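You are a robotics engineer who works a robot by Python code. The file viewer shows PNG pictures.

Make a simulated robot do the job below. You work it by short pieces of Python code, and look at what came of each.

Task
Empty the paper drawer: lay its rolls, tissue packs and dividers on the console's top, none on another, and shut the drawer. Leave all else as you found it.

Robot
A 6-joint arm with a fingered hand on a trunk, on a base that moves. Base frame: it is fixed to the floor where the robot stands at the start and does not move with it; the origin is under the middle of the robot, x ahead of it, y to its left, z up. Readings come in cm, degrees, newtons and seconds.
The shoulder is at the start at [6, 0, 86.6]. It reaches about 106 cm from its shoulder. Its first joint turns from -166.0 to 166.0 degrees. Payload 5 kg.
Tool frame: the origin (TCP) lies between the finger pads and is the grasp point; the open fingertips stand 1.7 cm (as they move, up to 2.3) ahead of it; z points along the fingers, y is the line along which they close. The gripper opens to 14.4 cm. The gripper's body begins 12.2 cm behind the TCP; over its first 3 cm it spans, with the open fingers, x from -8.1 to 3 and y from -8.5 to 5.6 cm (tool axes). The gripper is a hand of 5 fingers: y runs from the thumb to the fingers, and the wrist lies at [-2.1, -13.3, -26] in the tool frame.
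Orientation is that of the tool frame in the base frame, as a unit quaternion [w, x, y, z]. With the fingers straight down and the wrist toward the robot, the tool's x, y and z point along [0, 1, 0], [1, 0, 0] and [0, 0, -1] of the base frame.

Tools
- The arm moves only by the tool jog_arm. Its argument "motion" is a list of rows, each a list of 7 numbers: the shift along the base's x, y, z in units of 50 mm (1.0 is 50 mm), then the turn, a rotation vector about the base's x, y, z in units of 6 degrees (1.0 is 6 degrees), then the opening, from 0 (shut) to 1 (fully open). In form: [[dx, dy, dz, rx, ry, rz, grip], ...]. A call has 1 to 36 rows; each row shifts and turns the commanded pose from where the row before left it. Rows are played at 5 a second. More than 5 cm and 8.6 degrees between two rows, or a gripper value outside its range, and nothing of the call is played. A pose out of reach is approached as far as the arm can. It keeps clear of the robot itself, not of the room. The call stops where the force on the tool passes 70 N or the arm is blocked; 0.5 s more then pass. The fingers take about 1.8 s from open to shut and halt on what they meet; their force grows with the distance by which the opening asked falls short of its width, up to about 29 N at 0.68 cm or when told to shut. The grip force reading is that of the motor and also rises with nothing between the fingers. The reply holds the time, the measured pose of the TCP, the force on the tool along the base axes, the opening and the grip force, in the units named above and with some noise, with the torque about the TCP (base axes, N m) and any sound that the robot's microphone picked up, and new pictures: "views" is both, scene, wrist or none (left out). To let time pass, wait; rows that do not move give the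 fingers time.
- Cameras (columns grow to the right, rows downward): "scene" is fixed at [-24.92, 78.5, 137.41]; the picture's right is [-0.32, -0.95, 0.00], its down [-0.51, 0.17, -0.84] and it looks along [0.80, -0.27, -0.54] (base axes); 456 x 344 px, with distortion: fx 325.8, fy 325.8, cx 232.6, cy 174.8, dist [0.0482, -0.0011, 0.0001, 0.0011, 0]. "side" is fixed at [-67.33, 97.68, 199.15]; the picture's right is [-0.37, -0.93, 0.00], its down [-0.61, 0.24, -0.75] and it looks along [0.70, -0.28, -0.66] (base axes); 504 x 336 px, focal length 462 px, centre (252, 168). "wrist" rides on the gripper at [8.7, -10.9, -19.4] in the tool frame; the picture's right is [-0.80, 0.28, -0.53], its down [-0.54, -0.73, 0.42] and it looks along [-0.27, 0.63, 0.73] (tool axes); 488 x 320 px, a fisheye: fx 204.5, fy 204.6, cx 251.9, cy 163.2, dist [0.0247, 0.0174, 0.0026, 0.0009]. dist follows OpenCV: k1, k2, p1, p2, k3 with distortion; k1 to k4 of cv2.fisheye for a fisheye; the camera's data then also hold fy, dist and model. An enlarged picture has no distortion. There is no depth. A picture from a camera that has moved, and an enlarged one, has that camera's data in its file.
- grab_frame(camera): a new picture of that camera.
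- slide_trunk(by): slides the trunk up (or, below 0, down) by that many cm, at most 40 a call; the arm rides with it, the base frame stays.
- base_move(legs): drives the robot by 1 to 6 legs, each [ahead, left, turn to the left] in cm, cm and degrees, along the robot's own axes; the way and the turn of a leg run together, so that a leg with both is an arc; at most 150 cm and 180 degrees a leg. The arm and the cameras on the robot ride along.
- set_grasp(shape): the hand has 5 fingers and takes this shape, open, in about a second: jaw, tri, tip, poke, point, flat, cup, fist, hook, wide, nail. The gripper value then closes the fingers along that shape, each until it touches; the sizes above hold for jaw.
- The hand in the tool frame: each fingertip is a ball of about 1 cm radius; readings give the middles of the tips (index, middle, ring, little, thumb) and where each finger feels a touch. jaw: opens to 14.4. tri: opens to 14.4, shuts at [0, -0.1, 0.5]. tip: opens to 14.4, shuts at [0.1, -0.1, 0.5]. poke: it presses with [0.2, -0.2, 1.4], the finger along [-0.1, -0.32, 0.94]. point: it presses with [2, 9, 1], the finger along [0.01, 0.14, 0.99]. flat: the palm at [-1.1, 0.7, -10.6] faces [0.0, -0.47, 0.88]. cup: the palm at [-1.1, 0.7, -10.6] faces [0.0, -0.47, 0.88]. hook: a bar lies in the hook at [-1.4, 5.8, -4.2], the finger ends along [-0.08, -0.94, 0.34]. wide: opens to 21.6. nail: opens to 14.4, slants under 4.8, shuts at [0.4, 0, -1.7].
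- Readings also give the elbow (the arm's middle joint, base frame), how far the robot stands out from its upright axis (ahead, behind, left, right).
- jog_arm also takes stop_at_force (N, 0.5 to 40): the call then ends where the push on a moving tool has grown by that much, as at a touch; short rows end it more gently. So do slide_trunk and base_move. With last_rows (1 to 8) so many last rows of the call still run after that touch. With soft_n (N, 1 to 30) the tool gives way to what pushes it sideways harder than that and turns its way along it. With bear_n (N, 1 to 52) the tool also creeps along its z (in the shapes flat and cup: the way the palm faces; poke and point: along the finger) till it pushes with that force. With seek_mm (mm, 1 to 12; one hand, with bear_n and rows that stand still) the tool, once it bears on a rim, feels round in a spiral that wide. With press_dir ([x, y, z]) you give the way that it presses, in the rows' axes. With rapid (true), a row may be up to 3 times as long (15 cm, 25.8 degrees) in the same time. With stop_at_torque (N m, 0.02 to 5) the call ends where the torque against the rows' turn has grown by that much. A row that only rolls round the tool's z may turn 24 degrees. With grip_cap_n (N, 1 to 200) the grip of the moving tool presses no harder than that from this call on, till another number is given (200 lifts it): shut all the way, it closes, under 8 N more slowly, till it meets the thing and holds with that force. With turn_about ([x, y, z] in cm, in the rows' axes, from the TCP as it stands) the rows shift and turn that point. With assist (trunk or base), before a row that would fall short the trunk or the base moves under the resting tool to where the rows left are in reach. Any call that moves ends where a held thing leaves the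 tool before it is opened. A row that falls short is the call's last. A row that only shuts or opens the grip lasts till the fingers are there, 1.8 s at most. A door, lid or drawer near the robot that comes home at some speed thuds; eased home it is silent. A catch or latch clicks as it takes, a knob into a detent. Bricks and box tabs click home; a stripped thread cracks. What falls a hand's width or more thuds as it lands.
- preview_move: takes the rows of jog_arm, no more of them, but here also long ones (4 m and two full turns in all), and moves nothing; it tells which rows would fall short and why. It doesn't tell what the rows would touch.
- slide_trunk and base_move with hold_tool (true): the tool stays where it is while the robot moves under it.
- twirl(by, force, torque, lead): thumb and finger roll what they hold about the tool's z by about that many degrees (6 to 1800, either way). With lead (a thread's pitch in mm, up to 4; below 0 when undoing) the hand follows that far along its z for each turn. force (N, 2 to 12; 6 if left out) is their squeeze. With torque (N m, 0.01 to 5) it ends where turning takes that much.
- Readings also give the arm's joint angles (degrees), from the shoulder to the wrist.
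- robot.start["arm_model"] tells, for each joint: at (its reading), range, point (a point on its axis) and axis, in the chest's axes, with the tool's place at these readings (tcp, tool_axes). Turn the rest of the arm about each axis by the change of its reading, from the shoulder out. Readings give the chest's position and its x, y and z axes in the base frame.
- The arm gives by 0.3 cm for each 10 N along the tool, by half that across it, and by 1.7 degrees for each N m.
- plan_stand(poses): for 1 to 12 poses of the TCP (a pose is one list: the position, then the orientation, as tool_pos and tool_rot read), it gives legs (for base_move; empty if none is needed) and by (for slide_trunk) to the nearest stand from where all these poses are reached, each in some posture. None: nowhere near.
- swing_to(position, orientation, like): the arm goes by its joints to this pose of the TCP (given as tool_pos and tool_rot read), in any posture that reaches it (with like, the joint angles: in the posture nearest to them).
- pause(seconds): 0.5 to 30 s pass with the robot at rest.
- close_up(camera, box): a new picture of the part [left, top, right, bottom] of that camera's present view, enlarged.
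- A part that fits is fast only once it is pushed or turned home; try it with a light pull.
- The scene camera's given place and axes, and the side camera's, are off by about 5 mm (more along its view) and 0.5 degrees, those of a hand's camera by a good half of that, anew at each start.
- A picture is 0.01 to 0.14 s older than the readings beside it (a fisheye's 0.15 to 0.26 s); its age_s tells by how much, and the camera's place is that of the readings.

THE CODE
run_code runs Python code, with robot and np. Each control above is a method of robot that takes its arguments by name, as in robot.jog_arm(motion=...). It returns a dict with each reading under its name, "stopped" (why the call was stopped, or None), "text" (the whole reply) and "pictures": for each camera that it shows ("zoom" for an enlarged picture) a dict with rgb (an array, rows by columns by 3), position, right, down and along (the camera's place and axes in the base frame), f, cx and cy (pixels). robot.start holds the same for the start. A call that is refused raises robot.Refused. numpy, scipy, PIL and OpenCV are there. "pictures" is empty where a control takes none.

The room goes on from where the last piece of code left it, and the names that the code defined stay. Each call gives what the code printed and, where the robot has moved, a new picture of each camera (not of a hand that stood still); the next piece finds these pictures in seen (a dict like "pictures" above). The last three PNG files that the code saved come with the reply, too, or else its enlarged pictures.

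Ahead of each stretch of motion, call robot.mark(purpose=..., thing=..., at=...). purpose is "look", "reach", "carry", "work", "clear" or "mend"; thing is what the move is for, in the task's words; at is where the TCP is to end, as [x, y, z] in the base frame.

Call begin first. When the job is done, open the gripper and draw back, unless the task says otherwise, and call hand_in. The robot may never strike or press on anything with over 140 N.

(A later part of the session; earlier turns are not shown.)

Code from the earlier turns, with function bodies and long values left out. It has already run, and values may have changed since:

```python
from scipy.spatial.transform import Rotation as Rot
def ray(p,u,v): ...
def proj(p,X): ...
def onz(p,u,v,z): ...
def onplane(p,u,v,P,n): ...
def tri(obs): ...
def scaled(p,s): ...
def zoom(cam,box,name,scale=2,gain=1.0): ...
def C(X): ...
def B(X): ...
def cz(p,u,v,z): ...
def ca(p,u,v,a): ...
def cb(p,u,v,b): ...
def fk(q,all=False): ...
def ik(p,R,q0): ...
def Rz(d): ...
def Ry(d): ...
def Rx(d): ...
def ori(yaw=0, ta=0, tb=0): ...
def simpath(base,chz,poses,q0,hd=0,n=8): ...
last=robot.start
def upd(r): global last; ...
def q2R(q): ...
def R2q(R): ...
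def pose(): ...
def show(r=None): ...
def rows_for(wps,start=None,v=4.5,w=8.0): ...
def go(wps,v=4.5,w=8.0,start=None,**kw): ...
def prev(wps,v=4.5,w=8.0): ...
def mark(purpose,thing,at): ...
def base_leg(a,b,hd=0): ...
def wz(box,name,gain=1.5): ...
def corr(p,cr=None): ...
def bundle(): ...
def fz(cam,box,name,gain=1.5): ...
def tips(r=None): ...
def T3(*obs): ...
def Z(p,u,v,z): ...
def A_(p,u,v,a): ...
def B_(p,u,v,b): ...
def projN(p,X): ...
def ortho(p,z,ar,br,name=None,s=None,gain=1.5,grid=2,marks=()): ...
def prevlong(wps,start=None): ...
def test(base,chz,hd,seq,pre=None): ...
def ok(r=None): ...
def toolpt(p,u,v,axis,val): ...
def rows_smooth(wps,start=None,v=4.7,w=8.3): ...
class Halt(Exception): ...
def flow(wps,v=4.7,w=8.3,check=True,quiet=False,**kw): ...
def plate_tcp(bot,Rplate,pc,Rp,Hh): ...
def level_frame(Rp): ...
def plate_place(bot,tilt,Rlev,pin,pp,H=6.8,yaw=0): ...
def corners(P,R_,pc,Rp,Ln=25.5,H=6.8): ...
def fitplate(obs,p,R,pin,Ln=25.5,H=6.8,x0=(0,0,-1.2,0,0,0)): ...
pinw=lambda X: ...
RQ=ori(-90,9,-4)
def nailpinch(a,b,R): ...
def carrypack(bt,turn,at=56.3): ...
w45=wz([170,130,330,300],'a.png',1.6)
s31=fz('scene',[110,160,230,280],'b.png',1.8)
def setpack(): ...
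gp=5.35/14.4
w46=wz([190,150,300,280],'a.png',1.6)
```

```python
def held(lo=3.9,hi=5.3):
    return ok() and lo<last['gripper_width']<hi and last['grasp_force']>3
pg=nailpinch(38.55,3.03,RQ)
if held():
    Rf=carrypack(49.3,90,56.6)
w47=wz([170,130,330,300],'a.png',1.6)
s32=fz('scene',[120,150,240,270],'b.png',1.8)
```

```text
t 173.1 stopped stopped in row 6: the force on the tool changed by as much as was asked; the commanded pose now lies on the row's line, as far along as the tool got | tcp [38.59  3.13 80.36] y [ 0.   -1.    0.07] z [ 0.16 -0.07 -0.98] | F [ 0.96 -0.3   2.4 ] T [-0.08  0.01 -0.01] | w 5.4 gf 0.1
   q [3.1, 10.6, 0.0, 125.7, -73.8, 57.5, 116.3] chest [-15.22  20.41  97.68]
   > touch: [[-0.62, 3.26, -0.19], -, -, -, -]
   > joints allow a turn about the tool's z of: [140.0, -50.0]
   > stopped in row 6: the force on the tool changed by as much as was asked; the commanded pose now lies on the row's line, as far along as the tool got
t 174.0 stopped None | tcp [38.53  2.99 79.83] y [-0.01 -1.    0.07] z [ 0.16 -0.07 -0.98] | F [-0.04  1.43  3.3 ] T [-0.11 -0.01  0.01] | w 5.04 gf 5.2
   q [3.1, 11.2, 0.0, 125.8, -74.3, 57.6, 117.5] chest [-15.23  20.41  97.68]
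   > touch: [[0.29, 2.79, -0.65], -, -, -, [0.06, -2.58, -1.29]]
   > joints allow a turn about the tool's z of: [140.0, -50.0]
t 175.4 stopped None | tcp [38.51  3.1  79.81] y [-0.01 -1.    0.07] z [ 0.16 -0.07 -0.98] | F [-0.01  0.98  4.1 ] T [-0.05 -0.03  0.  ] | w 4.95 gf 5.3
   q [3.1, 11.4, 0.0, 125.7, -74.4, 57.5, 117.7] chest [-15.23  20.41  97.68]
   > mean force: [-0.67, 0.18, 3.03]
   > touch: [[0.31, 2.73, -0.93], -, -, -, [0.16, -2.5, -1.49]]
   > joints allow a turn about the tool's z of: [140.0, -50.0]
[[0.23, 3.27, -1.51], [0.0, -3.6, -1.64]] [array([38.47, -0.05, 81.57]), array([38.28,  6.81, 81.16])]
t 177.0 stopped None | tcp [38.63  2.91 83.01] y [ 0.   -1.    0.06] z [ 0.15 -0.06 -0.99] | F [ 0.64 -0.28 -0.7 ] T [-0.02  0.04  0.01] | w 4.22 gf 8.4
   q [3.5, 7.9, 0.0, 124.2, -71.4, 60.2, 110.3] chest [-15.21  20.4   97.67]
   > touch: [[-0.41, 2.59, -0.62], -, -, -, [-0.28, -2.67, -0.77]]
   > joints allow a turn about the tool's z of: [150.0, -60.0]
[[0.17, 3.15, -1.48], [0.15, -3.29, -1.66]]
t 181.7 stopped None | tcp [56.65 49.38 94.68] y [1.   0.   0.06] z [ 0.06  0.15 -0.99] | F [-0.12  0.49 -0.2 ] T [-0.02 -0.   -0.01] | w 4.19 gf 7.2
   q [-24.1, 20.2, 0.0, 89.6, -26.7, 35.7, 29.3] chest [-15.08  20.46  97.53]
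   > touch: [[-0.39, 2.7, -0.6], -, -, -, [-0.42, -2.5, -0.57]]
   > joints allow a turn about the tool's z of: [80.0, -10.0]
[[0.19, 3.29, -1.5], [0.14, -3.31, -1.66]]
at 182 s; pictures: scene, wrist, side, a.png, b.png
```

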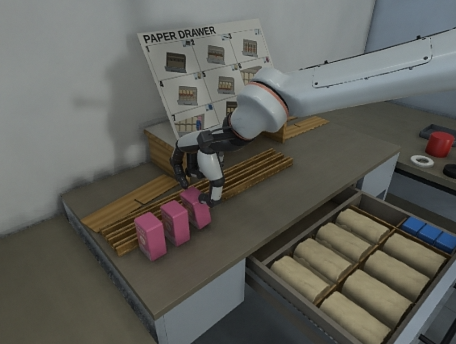

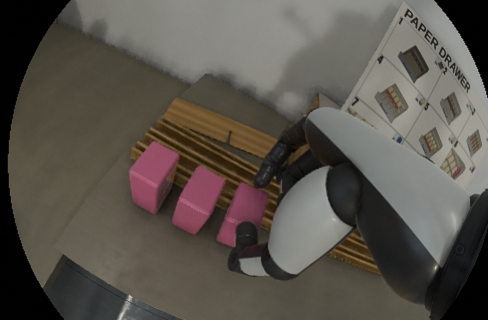

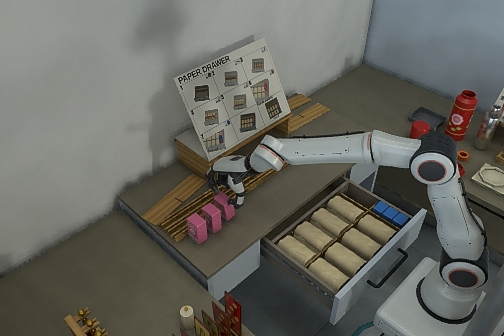

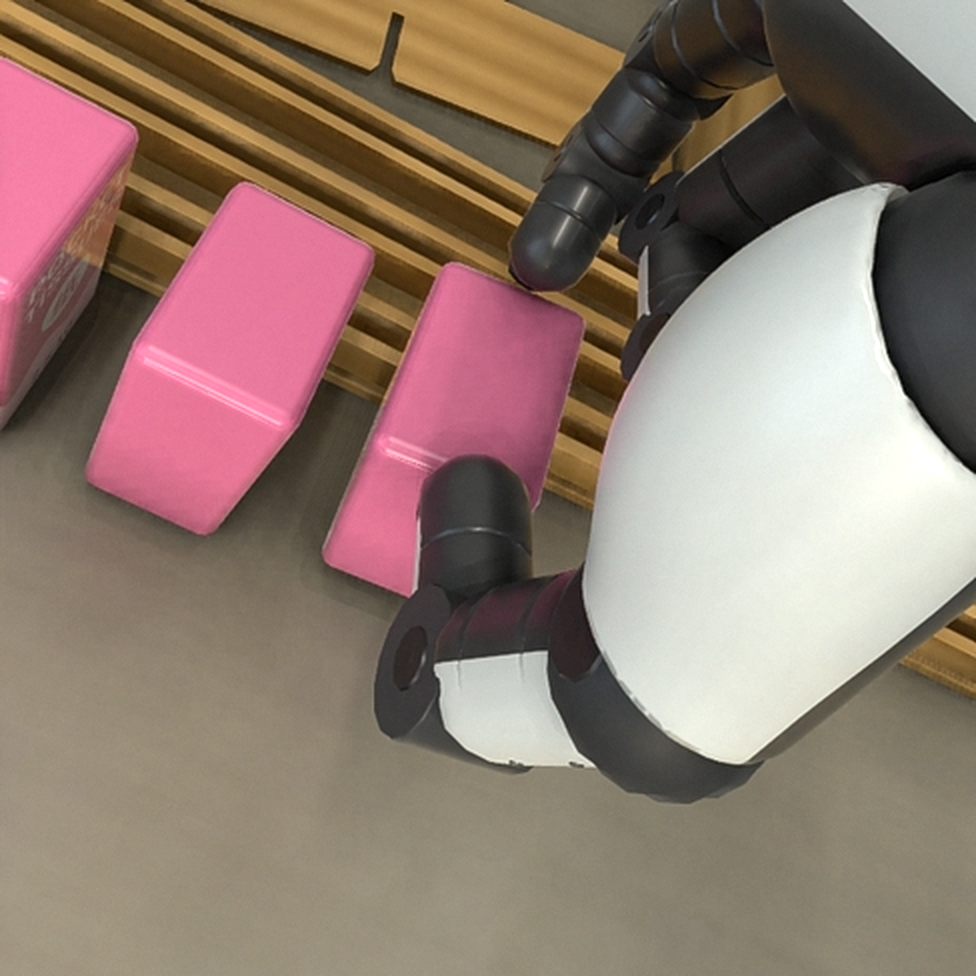

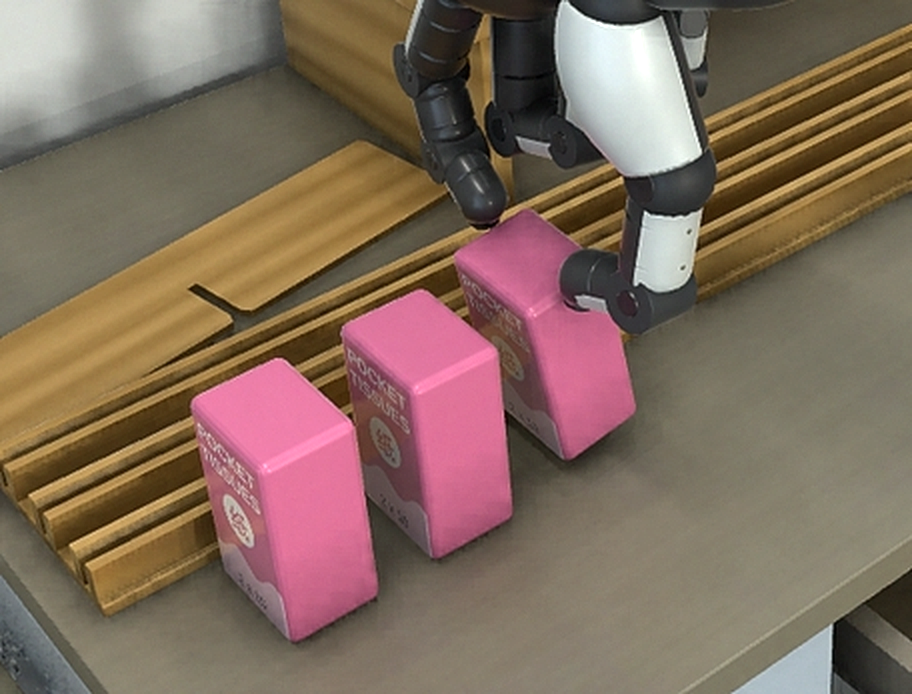

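```python
bt=T3((w47,322,559),(s32,569,462))[0]; tp=T3((w47,384,445),(s32,531,312))[0]; dd=bt-tp; print(bt,tp,dd)
def rightpack(dd,target):
    p,R=pose(); u=dd/np.linalg.norm(dd); ax=np.cross(u,[0,0,-1]); Rc=Rot.from_rotvec(ax/np.linalg.norm(ax)*np.arcsin(np.linalg.norm(ax))).as_matrix()
    go([((target[0],target[1],94.1),Rc@R,0,0.5)],w=5)
rightpack(dd,(56.5,49.3))
go(setpack())
for a in (25.0,21.05,17.1):
  for yw in (90,84):
    RB_=Rz(yw-90)@ori(90,-9,1)
    print(a,yw,prevlong([((44,35,97.5),ori(30,0),gp),((a+2,8,91),RB_,gp),((a,2.97,85),RB_,gp),((a,2.97,79.7),RB_,gp)]))
```

```text
[54.41 49.78 86.75] [54.25 50.99 94.89] [ 0.15 -1.22 -8.14]
t 183.3 stopped None | tcp [56.42 49.36 94.25] y [ 1.   -0.    0.05] z [ 0.05  0.29 -0.95] | F [-0.6  -0.39 -0.6 ] T [-0.    0.02 -0.03] | w 4.19 gf 8.0
   q [-20.6, 18.7, 0.0, 93.6, -8.4, 28.8, 19.8] chest [-15.09  20.45  97.53]
   > touch: [[-0.38, 2.65, -0.61], -, -, -, [-0.22, -2.6, -0.65]]
   > joints allow a turn about the tool's z of: [90.0, 0.0]
t 184.5 stopped stopped in row 3: the force on the tool changed by as much as was asked; the commanded pose now lies on the row's line, as far along as the tool got | tcp [56.53 49.37 93.77] y [ 1.   -0.    0.05] z [ 0.04  0.29 -0.95] | F [ 0.12 -0.49  0.5 ] T [ 0.01 -0.04 -0.01] | w 4.19 gf 7.8
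   q [-20.7, 19.1, 0.0, 93.8, -8.3, 28.1, 20.1] chest [-15.08  20.44  97.52]
   > touch: [[-0.39, 2.74, -0.6], -, -, -, [-0.23, -2.45, -0.55]]
   > joints allow a turn about the tool's z of: [90.0, 0.0]
   > stopped in row 3: the force on the tool changed by as much as was asked; the commanded pose now lies on the row's line, as far along as the tool got
t 185.7 stopped None | tcp [56.38 49.29 97.85] y [ 1.   -0.    0.05] z [ 0.05  0.29 -0.96] | F [-0.11  1.02 -0.5 ] T [0.   0.   0.03] | w 5.84 gf 0.0
   q [-20.5, 17.0, 0.0, 90.8, -9.6, 34.0, 18.1] chest [-15.09  20.45  97.52]
   > joints allow a turn about the tool's z of: [90.0, 0.0]
25.0 90 (5, 'every row is in reach')
25.0 84 (5, 'every row is in reach')
21.05 90 (5, 'every row is in reach')
21.05 84 (5, 'every row is in reach')
17.1 90 (5, 'every row is in reach')
17.1 84 (5, 'every row is in reach')
at 186 s; pictures: scene, wrist, side
```

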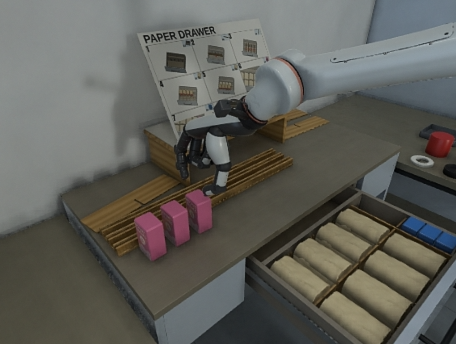

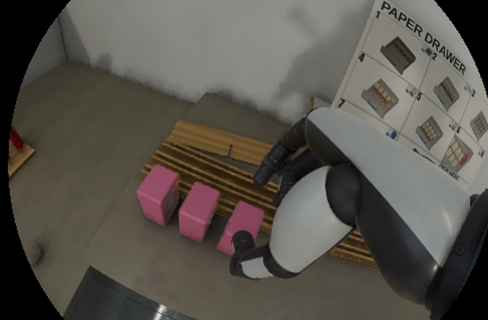

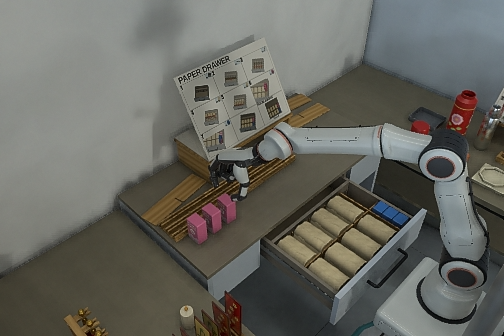

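```python
RB_=ori(90,-9,-1)
def toblue(a):
    mark('reach','tissue pack',[a,2.97,80])
    flow([((45,34,97.5),ori(28,0),gp),((a+2,7,90),ori(86,-8,-1),gp),((a,2.95,85),RB_,gp),((a,2.95,82.2),RB_,gp,2)])
toblue(24.95)
w48=wz([190,150,300,280],'a.png',1.6)
ortho(w48,80.9,(15,31),(-5,11),'b.png',grid=1);
```

```text
t 190.4 stopped None | tcp [24.75  2.91 81.85] y [-0.    1.   -0.02] z [-0.16 -0.02 -0.99] | F [0.2  0.46 0.6 ] T [-0.01  0.03 -0.01] | w 5.38 gf 0.0
   q [36.9, 19.7, 0.0, 108.0, -7.1, 99.3, -163.7] chest [-15.14  20.46  97.6 ]
   > joints allow a turn about the tool's z of: [100.0, -10.0]
at 190 s; pictures: scene, wrist, side, a.png, b.png
```

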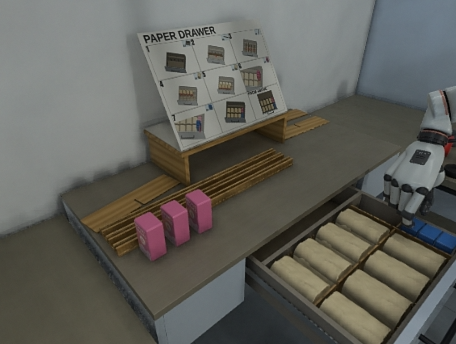

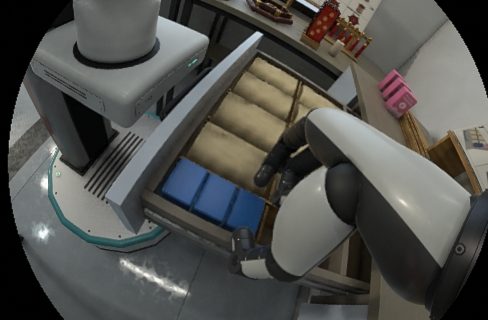

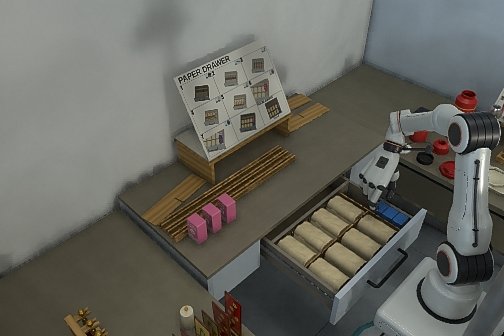

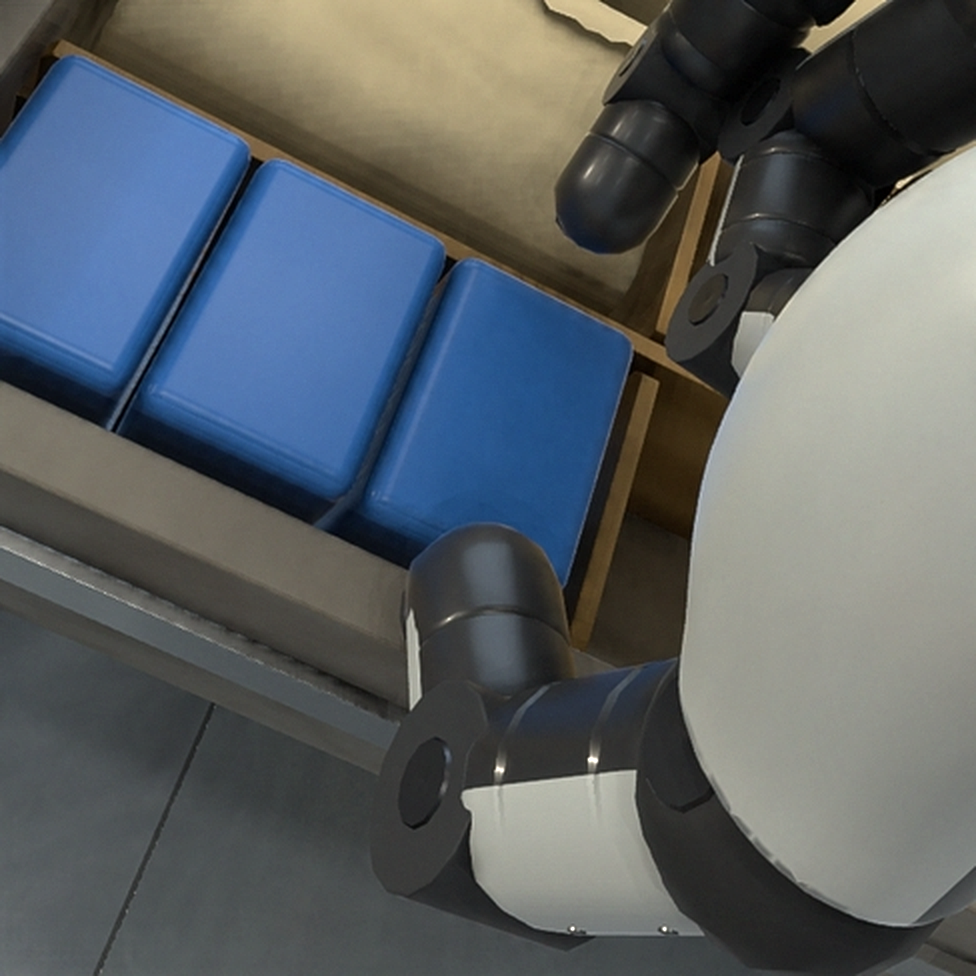

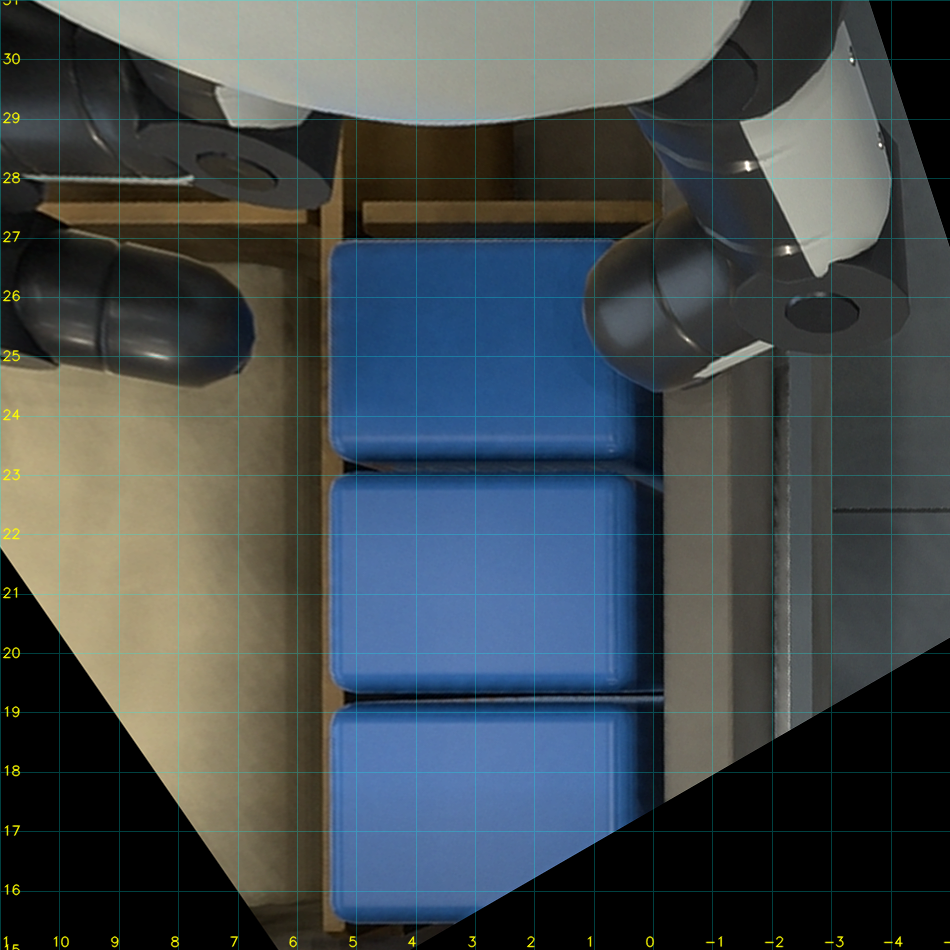

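```python
pg=nailpinch(25.1,3.0,RB_)
if held():
    Rf=carrypack(43.6,-90,56.5)
w49=wz([170,130,330,300],'a.png',1.6)
s33=fz('scene',[140,140,260,260],'b.png',1.8)
```

```text
t 192.3 stopped stopped in row 6: the force on the tool changed by as much as was asked; the commanded pose now lies on the row's line, as far along as the tool got | tcp [25.3   2.97 80.56] y [-0.    1.   -0.02] z [-0.16 -0.02 -0.99] | F [0.03 0.32 2.  ] T [-0.04 -0.    0.02] | w 5.35 gf 0.0
   q [36.5, 21.3, 0.0, 108.0, -5.9, 97.0, -163.1] chest [-15.15  20.46  97.59]
   > touch: [-, -, -, -, [-0.4, -3.3, 0.0]]
   > joints allow a turn about the tool's z of: [100.0, -10.0]
   > stopped in row 6: the force on the tool changed by as much as was asked; the commanded pose now lies on the row's line, as far along as the tool got
t 193.1 stopped None | tcp [25.11  3.1  80.2 ] y [ 0.01  1.   -0.02] z [-0.16 -0.02 -0.99] | F [-0.39 -0.16  3.6 ] T [-0.06 -0.01  0.01] | w 5.15 gf 4.9
   q [36.7, 21.2, 0.0, 108.7, -5.3, 96.1, -162.6] chest [-15.16  20.46  97.6 ]
   > touch: [[0.05, 2.51, -0.84], -, -, -, [-0.17, -2.81, -0.75]]
   > joints allow a turn about the tool's z of: [90.0, -10.0]
t 194.6 stopped None | tcp [25.18  3.21 79.86] y [ 0.01  1.   -0.02] z [-0.16 -0.02 -0.99] | F [-0.08  0.58  3.6 ] T [-0.07 -0.03  0.01] | w 5.01 gf 5.4
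   q [36.7, 21.5, 0.0, 108.7, -5.2, 95.8, -162.7] chest [-15.16  20.47  97.6 ]
   > mean force: [0.05, -0.22, 2.9]
   > touch: [[0.13, 2.56, -1.1], -, -, -, [-0.35, -2.84, -0.57]]
   > joints allow a turn about the tool's z of: [90.0, -10.0]
[[0.21, 3.24, -1.39], [0.11, -3.41, -1.5]] [array([25.23,  6.48, 81.2 ]), array([25.28, -0.17, 81.42])]
t 196.2 stopped None | tcp [25.08  2.95 83.38] y [-0.    1.   -0.01] z [-0.15 -0.01 -0.99] | F [-0.29 -0.42  0.  ] T [ 0.01 -0.01  0.02] | w 5.01 gf 7.7
   q [37.1, 18.4, 0.0, 107.6, -7.9, 101.4, -164.5] chest [-15.15  20.46  97.6 ]
   > touch: [[-0.35, 2.66, -0.46], -, -, -, [-0.4, -2.59, -0.61]]
   > joints allow a turn about the tool's z of: [100.0, -10.0]
[[0.17, 3.19, -1.37], [0.14, -3.29, -1.64]]
t 201.5 stopped None | tcp [56.61 43.69 94.65] y [ 1.    0.01 -0.01] z [-0.01  0.16 -0.99] | F [ 0.13  0.05 -0.1 ] T [ 0.01 -0.   -0.02] | w 4.57 gf 7.7
   q [-17.8, 18.9, 0.0, 89.9, -16.3, 39.7, 14.2] chest [-15.12  20.52  97.63]
   > touch: [[-0.55, 2.68, -0.49], -, -, -, [-0.4, -2.49, -0.61]]
   > joints allow a turn about the tool's z of: [90.0, -110.0]
[[0.15, 3.3, -1.55], [0.19, -3.27, -1.7]]
at 202 s; pictures: scene, wrist, side, a.png, b.png
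```

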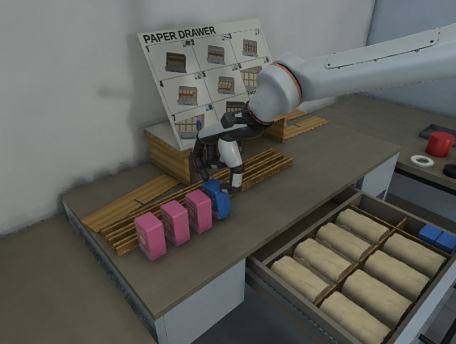

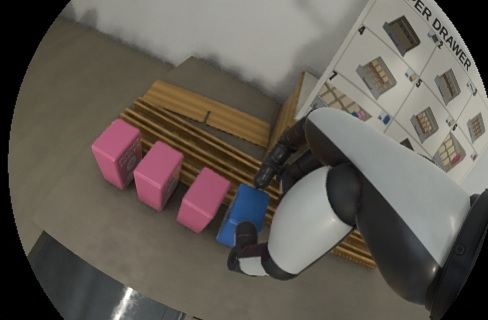

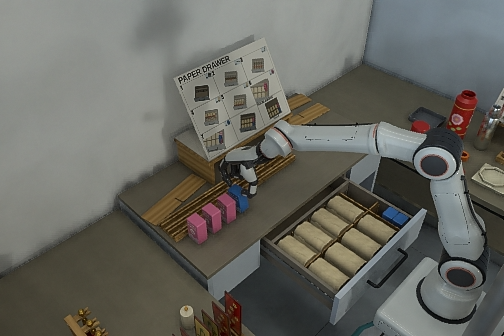

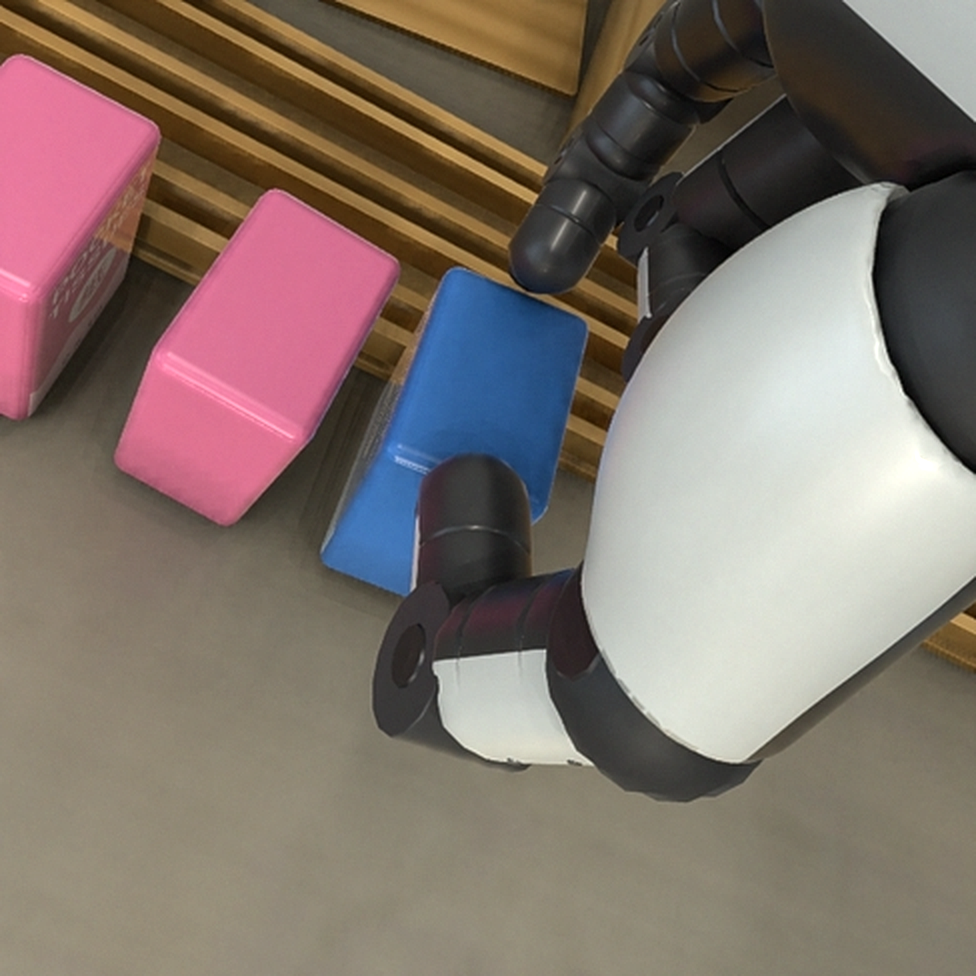

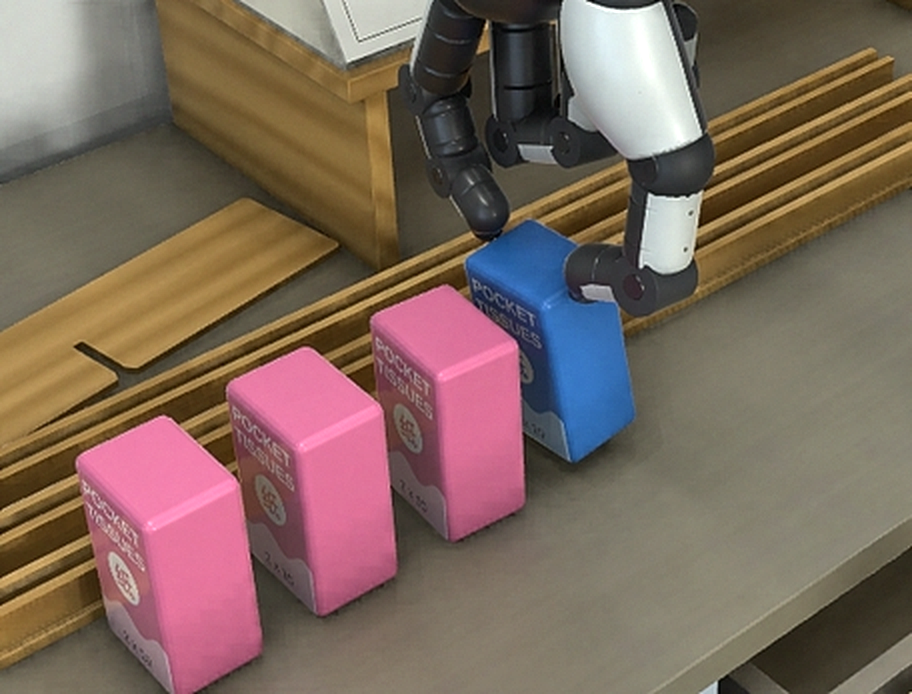

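```python
bt=T3((w49,319,561),(s33,574,464))[0]; tp=T3((w49,395,452),(s33,541,312))[0]; dd=bt-tp; print(bt,tp,dd)
rightpack(dd,(56.5,43.6))
go(setpack())
toblue(21.2)
w50=wz([190,150,300,280],'a.png',1.6)
ortho(w50,80.9,(13,29),(-5,11),'b.png',grid=1);
```

```text
[53.53 44.25 87.02] [54.24 45.01 94.61] [-0.71 -0.75 -7.59]
t 202.5 stopped None | tcp [56.27 43.58 94.03] y [1.   0.   0.08] z [ 0.08  0.25 -0.97] | F [0.22 0.77 0.1 ] T [-0.01 -0.02  0.02] | w 4.54 gf 8.0
   q [-16.0, 15.4, 0.0, 98.4, -4.4, 26.1, 11.8] chest [-15.13  20.52  97.63]
   > touch: [[-0.48, 2.71, -0.64], -, -, -, [-0.27, -2.51, -0.54]]
   > joints allow a turn about the tool's z of: [110.0, 0.0]
t 203.6 stopped stopped in row 3: the force on the tool changed by as much as was asked; the commanded pose now lies on the row's line, as far along as the tool got | tcp [56.32 43.51 93.81] y [1.   0.01 0.08] z [ 0.07  0.25 -0.97] | F [ 0.08  0.95 -0.5 ] T [0.01 0.04 0.01] | w 4.55 gf 8.4
   q [-15.9, 15.4, 0.0, 98.7, -4.3, 25.8, 11.7] chest [-15.13  20.52  97.62]
   > touch: [[-0.49, 2.73, -0.66], -, -, -, [-0.34, -2.55, -0.7]]
   > joints allow a turn about the tool's z of: [0.0, 0.0]
   > stopped in row 3: the force on the tool changed by as much as was asked; the commanded pose now lies on the row's line, as far along as the tool got
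t 204.8 stopped None | tcp [56.37 43.46 98.  ] y [1.   0.   0.08] z [ 0.08  0.25 -0.97] | F [-0.35  0.7   1.2 ] T [-0.   -0.03  0.01] | w 5.85 gf 0.0
   q [-15.9, 13.6, 0.0, 95.3, -6.3, 31.8, 10.6] chest [-15.14  20.51  97.62]
   > joints allow a turn about the tool's z of: [100.0, 0.0]
t 209.4 stopped None | tcp [21.16  3.05 82.13] y [ 0.01  1.   -0.02] z [-0.16 -0.02 -0.99] | F [ 0.77 -0.22  0.3 ] T [-0.01  0.02 -0.03] | w 5.42 gf 0.0
   q [39.8, 15.4, 0.0, 113.9, -7.8, 98.3, -165.8] chest [-15.09  20.5   97.6 ]
   > joints allow a turn about the tool's z of: [90.0, 0.0]
at 209 s; pictures: scene, wrist, side, a.png, b.png
```

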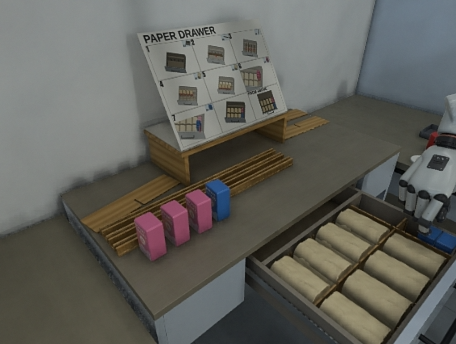

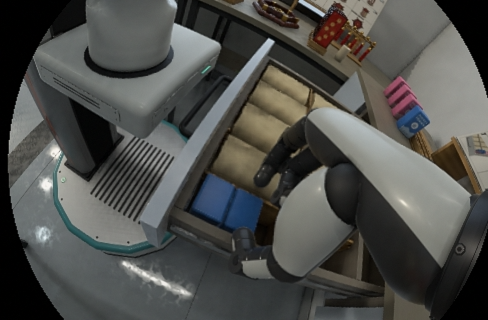

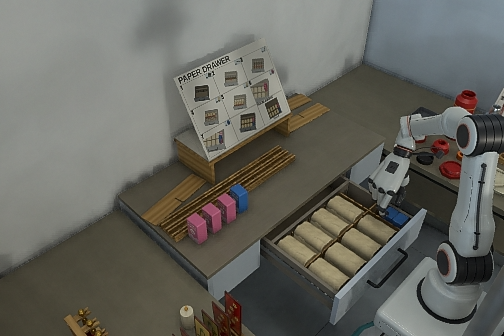

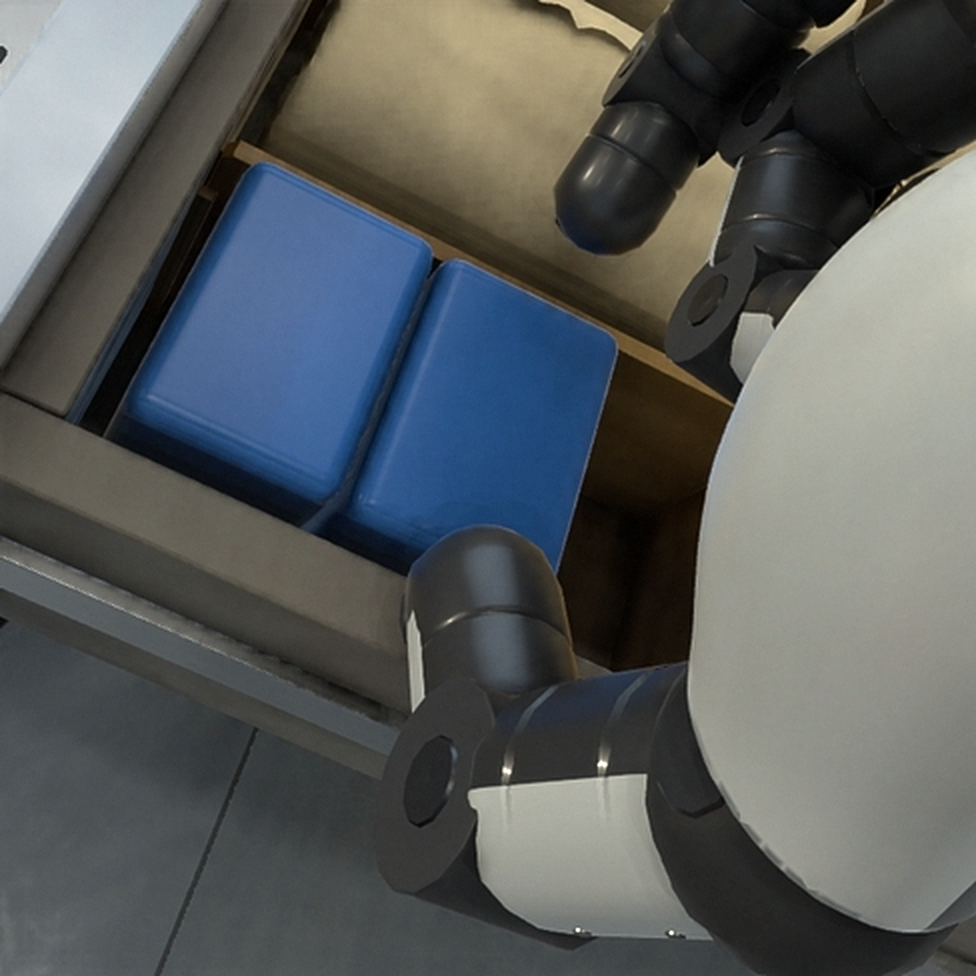

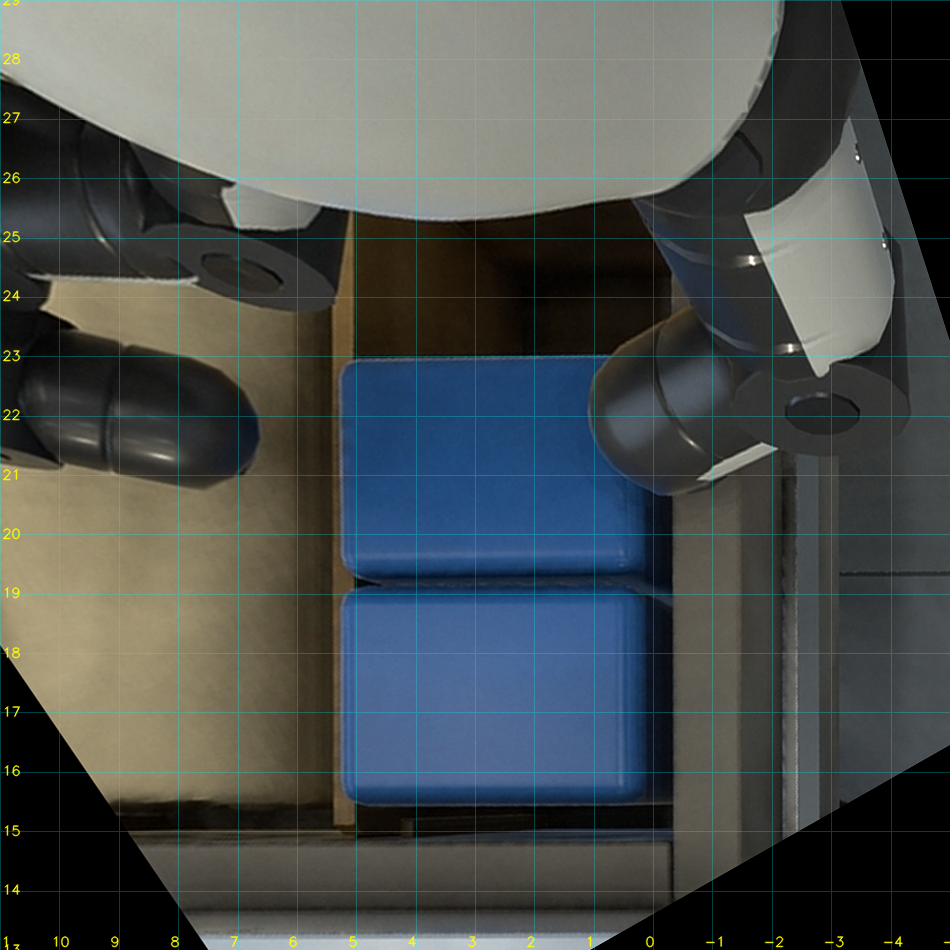

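```python
RB_=ori(90,-9,-2.5)
def carrypack(bt,turn,at=56.3,extra=4):
    p,R=pose(); Rf=Rx(extra)@Rz(turn)@R
    PP=np.array([at,bt,93.5])
    mark('carry','tissue pack',PP)
    flow([((p[0],p[1],88),R,0,2.0),((p[0]+1.5,p[1]+2,96.3),Rz(turn*0.1)@R,0,3.3),((at-2,bt-6,96.3),Rz(-turn*0.05)@Rf,0,4.5),(PP+[0,0,1.3],Rf,0,3)])
    print(last['fingertips'][::4])
    return Rf
pg=nailpinch(21.15,2.92,RB_)
if held():
    Rf=carrypack(37.9,-90,56.5)
w51=wz([170,130,330,300],'a.png',1.6)
s34=fz('scene',[160,130,280,250],'b.png',1.8)
```

```text
t 211.2 stopped stopped in row 6: the force on the tool changed by as much as was asked; the commanded pose now lies on the row's line, as far along as the tool got | tcp [21.08  2.96 80.47] y [-0.    1.   -0.05] z [-0.16 -0.04 -0.99] | F [-0.16 -0.37  1.2 ] T [-0.01  0.03  0.02] | w 5.42 gf 0.0
   q [39.1, 16.2, 0.0, 114.9, -6.9, 94.5, -164.4] chest [-15.1   20.49  97.59]
   > touch: [-, -, -, -, [-0.53, -3.36, 0.09]]
   > joints allow a turn about the tool's z of: [90.0, -10.0]
   > stopped in row 6: the force on the tool changed by as much as was asked; the commanded pose now lies on the row's line, as far along as the tool got
t 212.1 stopped None | tcp [21.27  2.68 80.28] y [-0.    1.   -0.05] z [-0.16 -0.05 -0.99] | F [-0.22 -1.54  4.9 ] T [-0.09 -0.01 -0.01] | w 5.17 gf 4.8
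   q [39.1, 16.5, 0.0, 114.9, -6.7, 93.8, -164.1] chest [-15.11  20.49  97.6 ]
   > touch: [[0.1, 2.37, -0.95], -, -, -, [-0.23, -2.81, -0.45]]
   > joints allow a turn about the tool's z of: [90.0, -10.0]
t 213.4 stopped None | tcp [21.26  2.81 79.92] y [-0.    1.   -0.05] z [-0.16 -0.04 -0.99] | F [ 1.01 -0.43  4.3 ] T [-0.05 -0.03  0.03] | w 5.02 gf 8.3
   q [39.2, 16.8, 0.0, 115.0, -6.5, 93.7, -164.4] chest [-15.09  20.5   97.6 ]
   > mean force: [0.34, -0.22, 3.21]
   > touch: [[0.17, 2.46, -1.01], -, -, -, [-0.34, -2.78, -0.49]]
   > joints allow a turn about the tool's z of: [90.0, -10.0]
[[0.2, 3.15, -1.41], [0.26, -3.41, -1.61]] [array([21.27,  6.02, 81.2 ]), array([21.26, -0.52, 81.7 ])]
t 215.1 stopped None | tcp [20.97  2.91 83.17] y [ 0.01  1.   -0.04] z [-0.16 -0.04 -0.99] | F [-0.64  0.28 -0.6 ] T [-0.02 -0.04  0.  ] | w 4.98 gf 7.4
   q [39.4, 13.5, 0.0, 114.1, -8.8, 98.7, -164.8] chest [-15.09  20.49  97.59]
   > touch: [[0.12, 2.5, -1.08], -, -, -, [-0.26, -2.64, -0.44]]
   > joints allow a turn about the tool's z of: [90.0, -10.0]
[[0.16, 3.22, -1.5], [0.26, -3.41, -1.61]]
t 220.5 stopped None | tcp [56.56 37.65 94.71] y [ 1.    0.   -0.04] z [-0.04  0.23 -0.97] | F [ 0.13  0.05 -1.3 ] T [ 0.02 -0.04 -0.01] | w 4.98 gf 8.1
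   q [-9.9, 17.3, 0.0, 92.1, -2.1, 40.1, -1.1] chest [-15.13  20.54  97.57]
   > touch: [[-0.52, 2.51, -0.6], -, -, -, [-0.35, -2.63, -0.54]]
   > joints allow a turn about the tool's z of: [100.0, -110.0]
[[0.14, 3.25, -1.44], [0.15, -3.31, -1.57]]
at 220 s; pictures: scene, wrist, side, a.png, b.png
```

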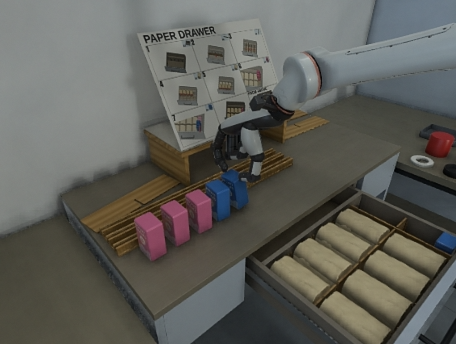

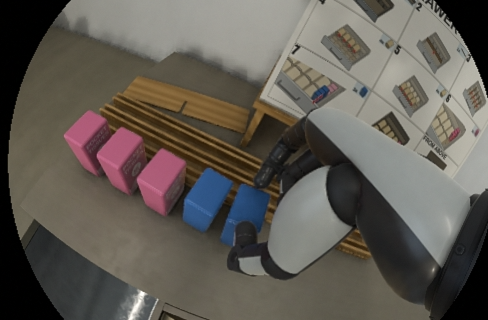

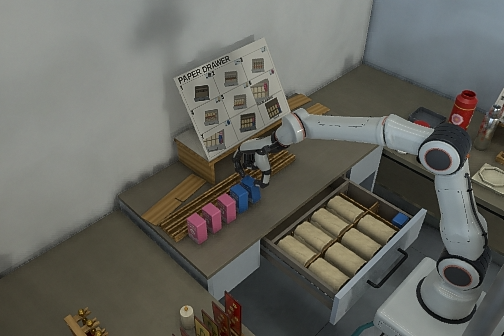

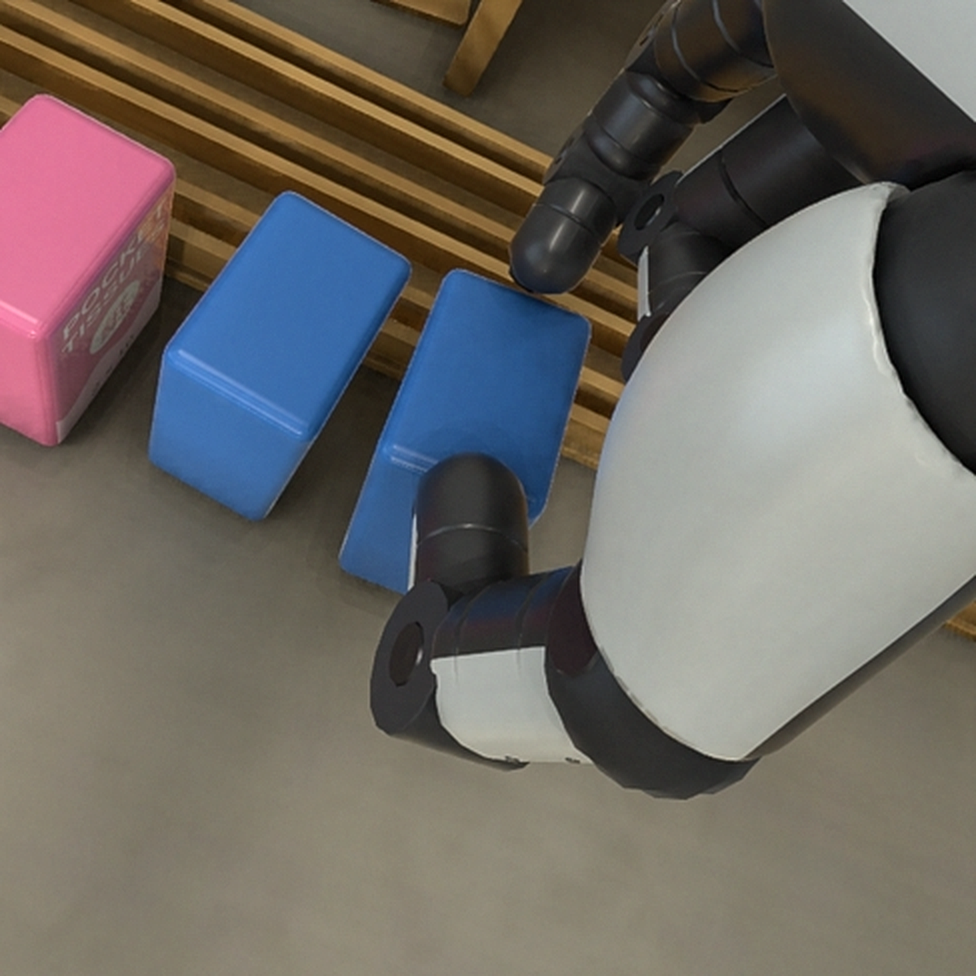

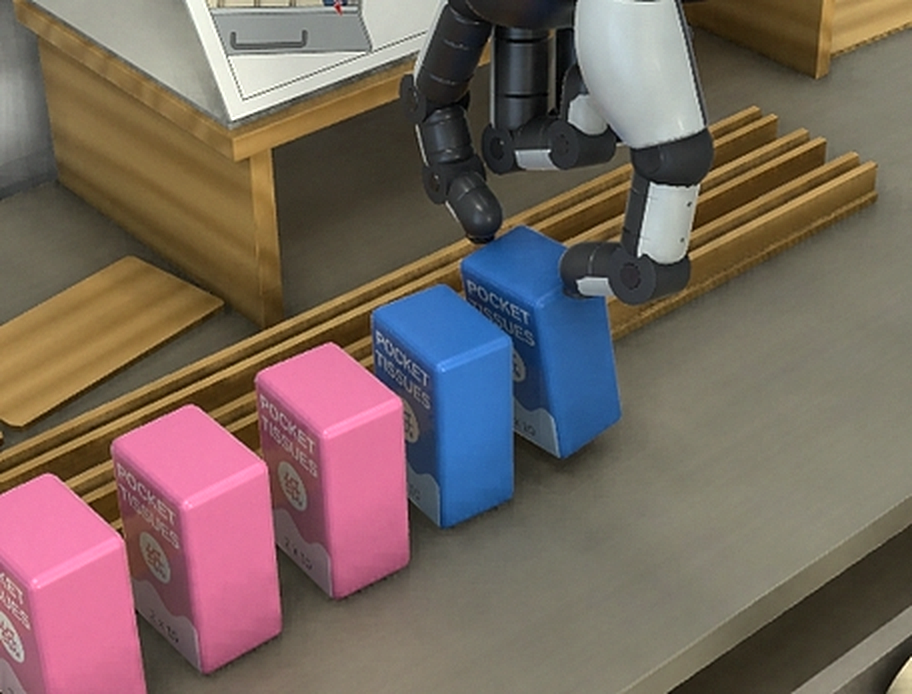

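```python
bt=T3((w51,338,565),(s34,562,460))[0]; tp=T3((w51,387,450),(s34,534,307))[0]; dd=bt-tp; print(bt,tp,dd)
if np.hypot(dd[0],dd[1])>0.9: rightpack(dd,(56.5,37.8))
go(setpack())
def toblue(a):
    mark('reach','tissue pack',[a,2.97,80])
    flow([((45,28,97.5),ori(28,0),gp),((a+3,7,90),ori(84,-8,-2),gp),((a,2.95,85),RB_,gp),((a,2.95,82.2),RB_,gp,2)])
toblue(17.3)
w52=wz([190,150,300,280],'a.png',1.6)
ortho(w52,80.9,(10,26),(-5,11),'b.png',grid=1);
```

```text
[53.71 38.38 86.99] [54.43 39.27 94.86] [-0.72 -0.89 -7.87]
t 221.2 stopped None | tcp [56.47 37.86 94.2 ] y [1.   0.01 0.05] z [ 0.05  0.33 -0.94] | F [ 0.76 -0.   -1.1 ] T [-0.02  0.01  0.02] | w 4.98 gf 8.2
   q [-7.6, 14.5, 0.0, 100.2, 18.4, 28.3, -13.4] chest [-15.14  20.52  97.57]
   > touch: [[-0.42, 2.57, -0.68], -, -, -, [-0.35, -2.57, -0.51]]
   > joints allow a turn about the tool's z of: [0.0, 0.0]
t 222.4 stopped stopped in row 4: the force on the tool changed by as much as was asked; the commanded pose now lies on the row's line, as far along as the tool got | tcp [56.58 37.94 93.77] y [1.   0.   0.05] z [ 0.05  0.33 -0.94] | F [-0.05 -0.63 -0.8 ] T [ 0.01 -0.01  0.  ] | w 4.28 gf 8.2
   q [-7.5, 14.8, 0.0, 100.3, 18.9, 27.9, -13.6] chest [-15.14  20.53  97.56]
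   > touch: [[-0.42, 2.71, -0.68], -, -, -, [-0.29, -2.47, -0.79]]
   > joints allow a turn about the tool's z of: [0.0, 0.0]
   > stopped in row 4: the force on the tool changed by as much as was asked; the commanded pose now lies on the row's line, as far along as the tool got
t 223.7 stopped None | tcp [56.54 38.07 97.74] y [1.   0.   0.05] z [ 0.05  0.33 -0.94] | F [ 0.38  0.38 -0.8 ] T [ 0.01 -0.02  0.  ] | w 5.82 gf 0.1
   q [-7.9, 12.8, 0.0, 97.2, 12.8, 33.3, -9.7] chest [-15.14  20.54  97.56]
   > joints allow a turn about the tool's z of: [110.0, 0.0]
t 228.4 stopped None | tcp [17.22  2.92 82.23] y [ 0.01  1.   -0.04] z [-0.16 -0.04 -0.99] | F [-0.01  0.22 -0.6 ] T [-0.    0.02  0.03] | w 5.36 gf 0.1
   q [42.4, 10.5, 0.0, 119.7, -9.4, 96.8, -167.2] chest [-15.15  20.39  97.65]
   > joints allow a turn about the tool's z of: [80.0, 0.0]
at 228 s; pictures: scene, wrist, side, a.png, b.png
```

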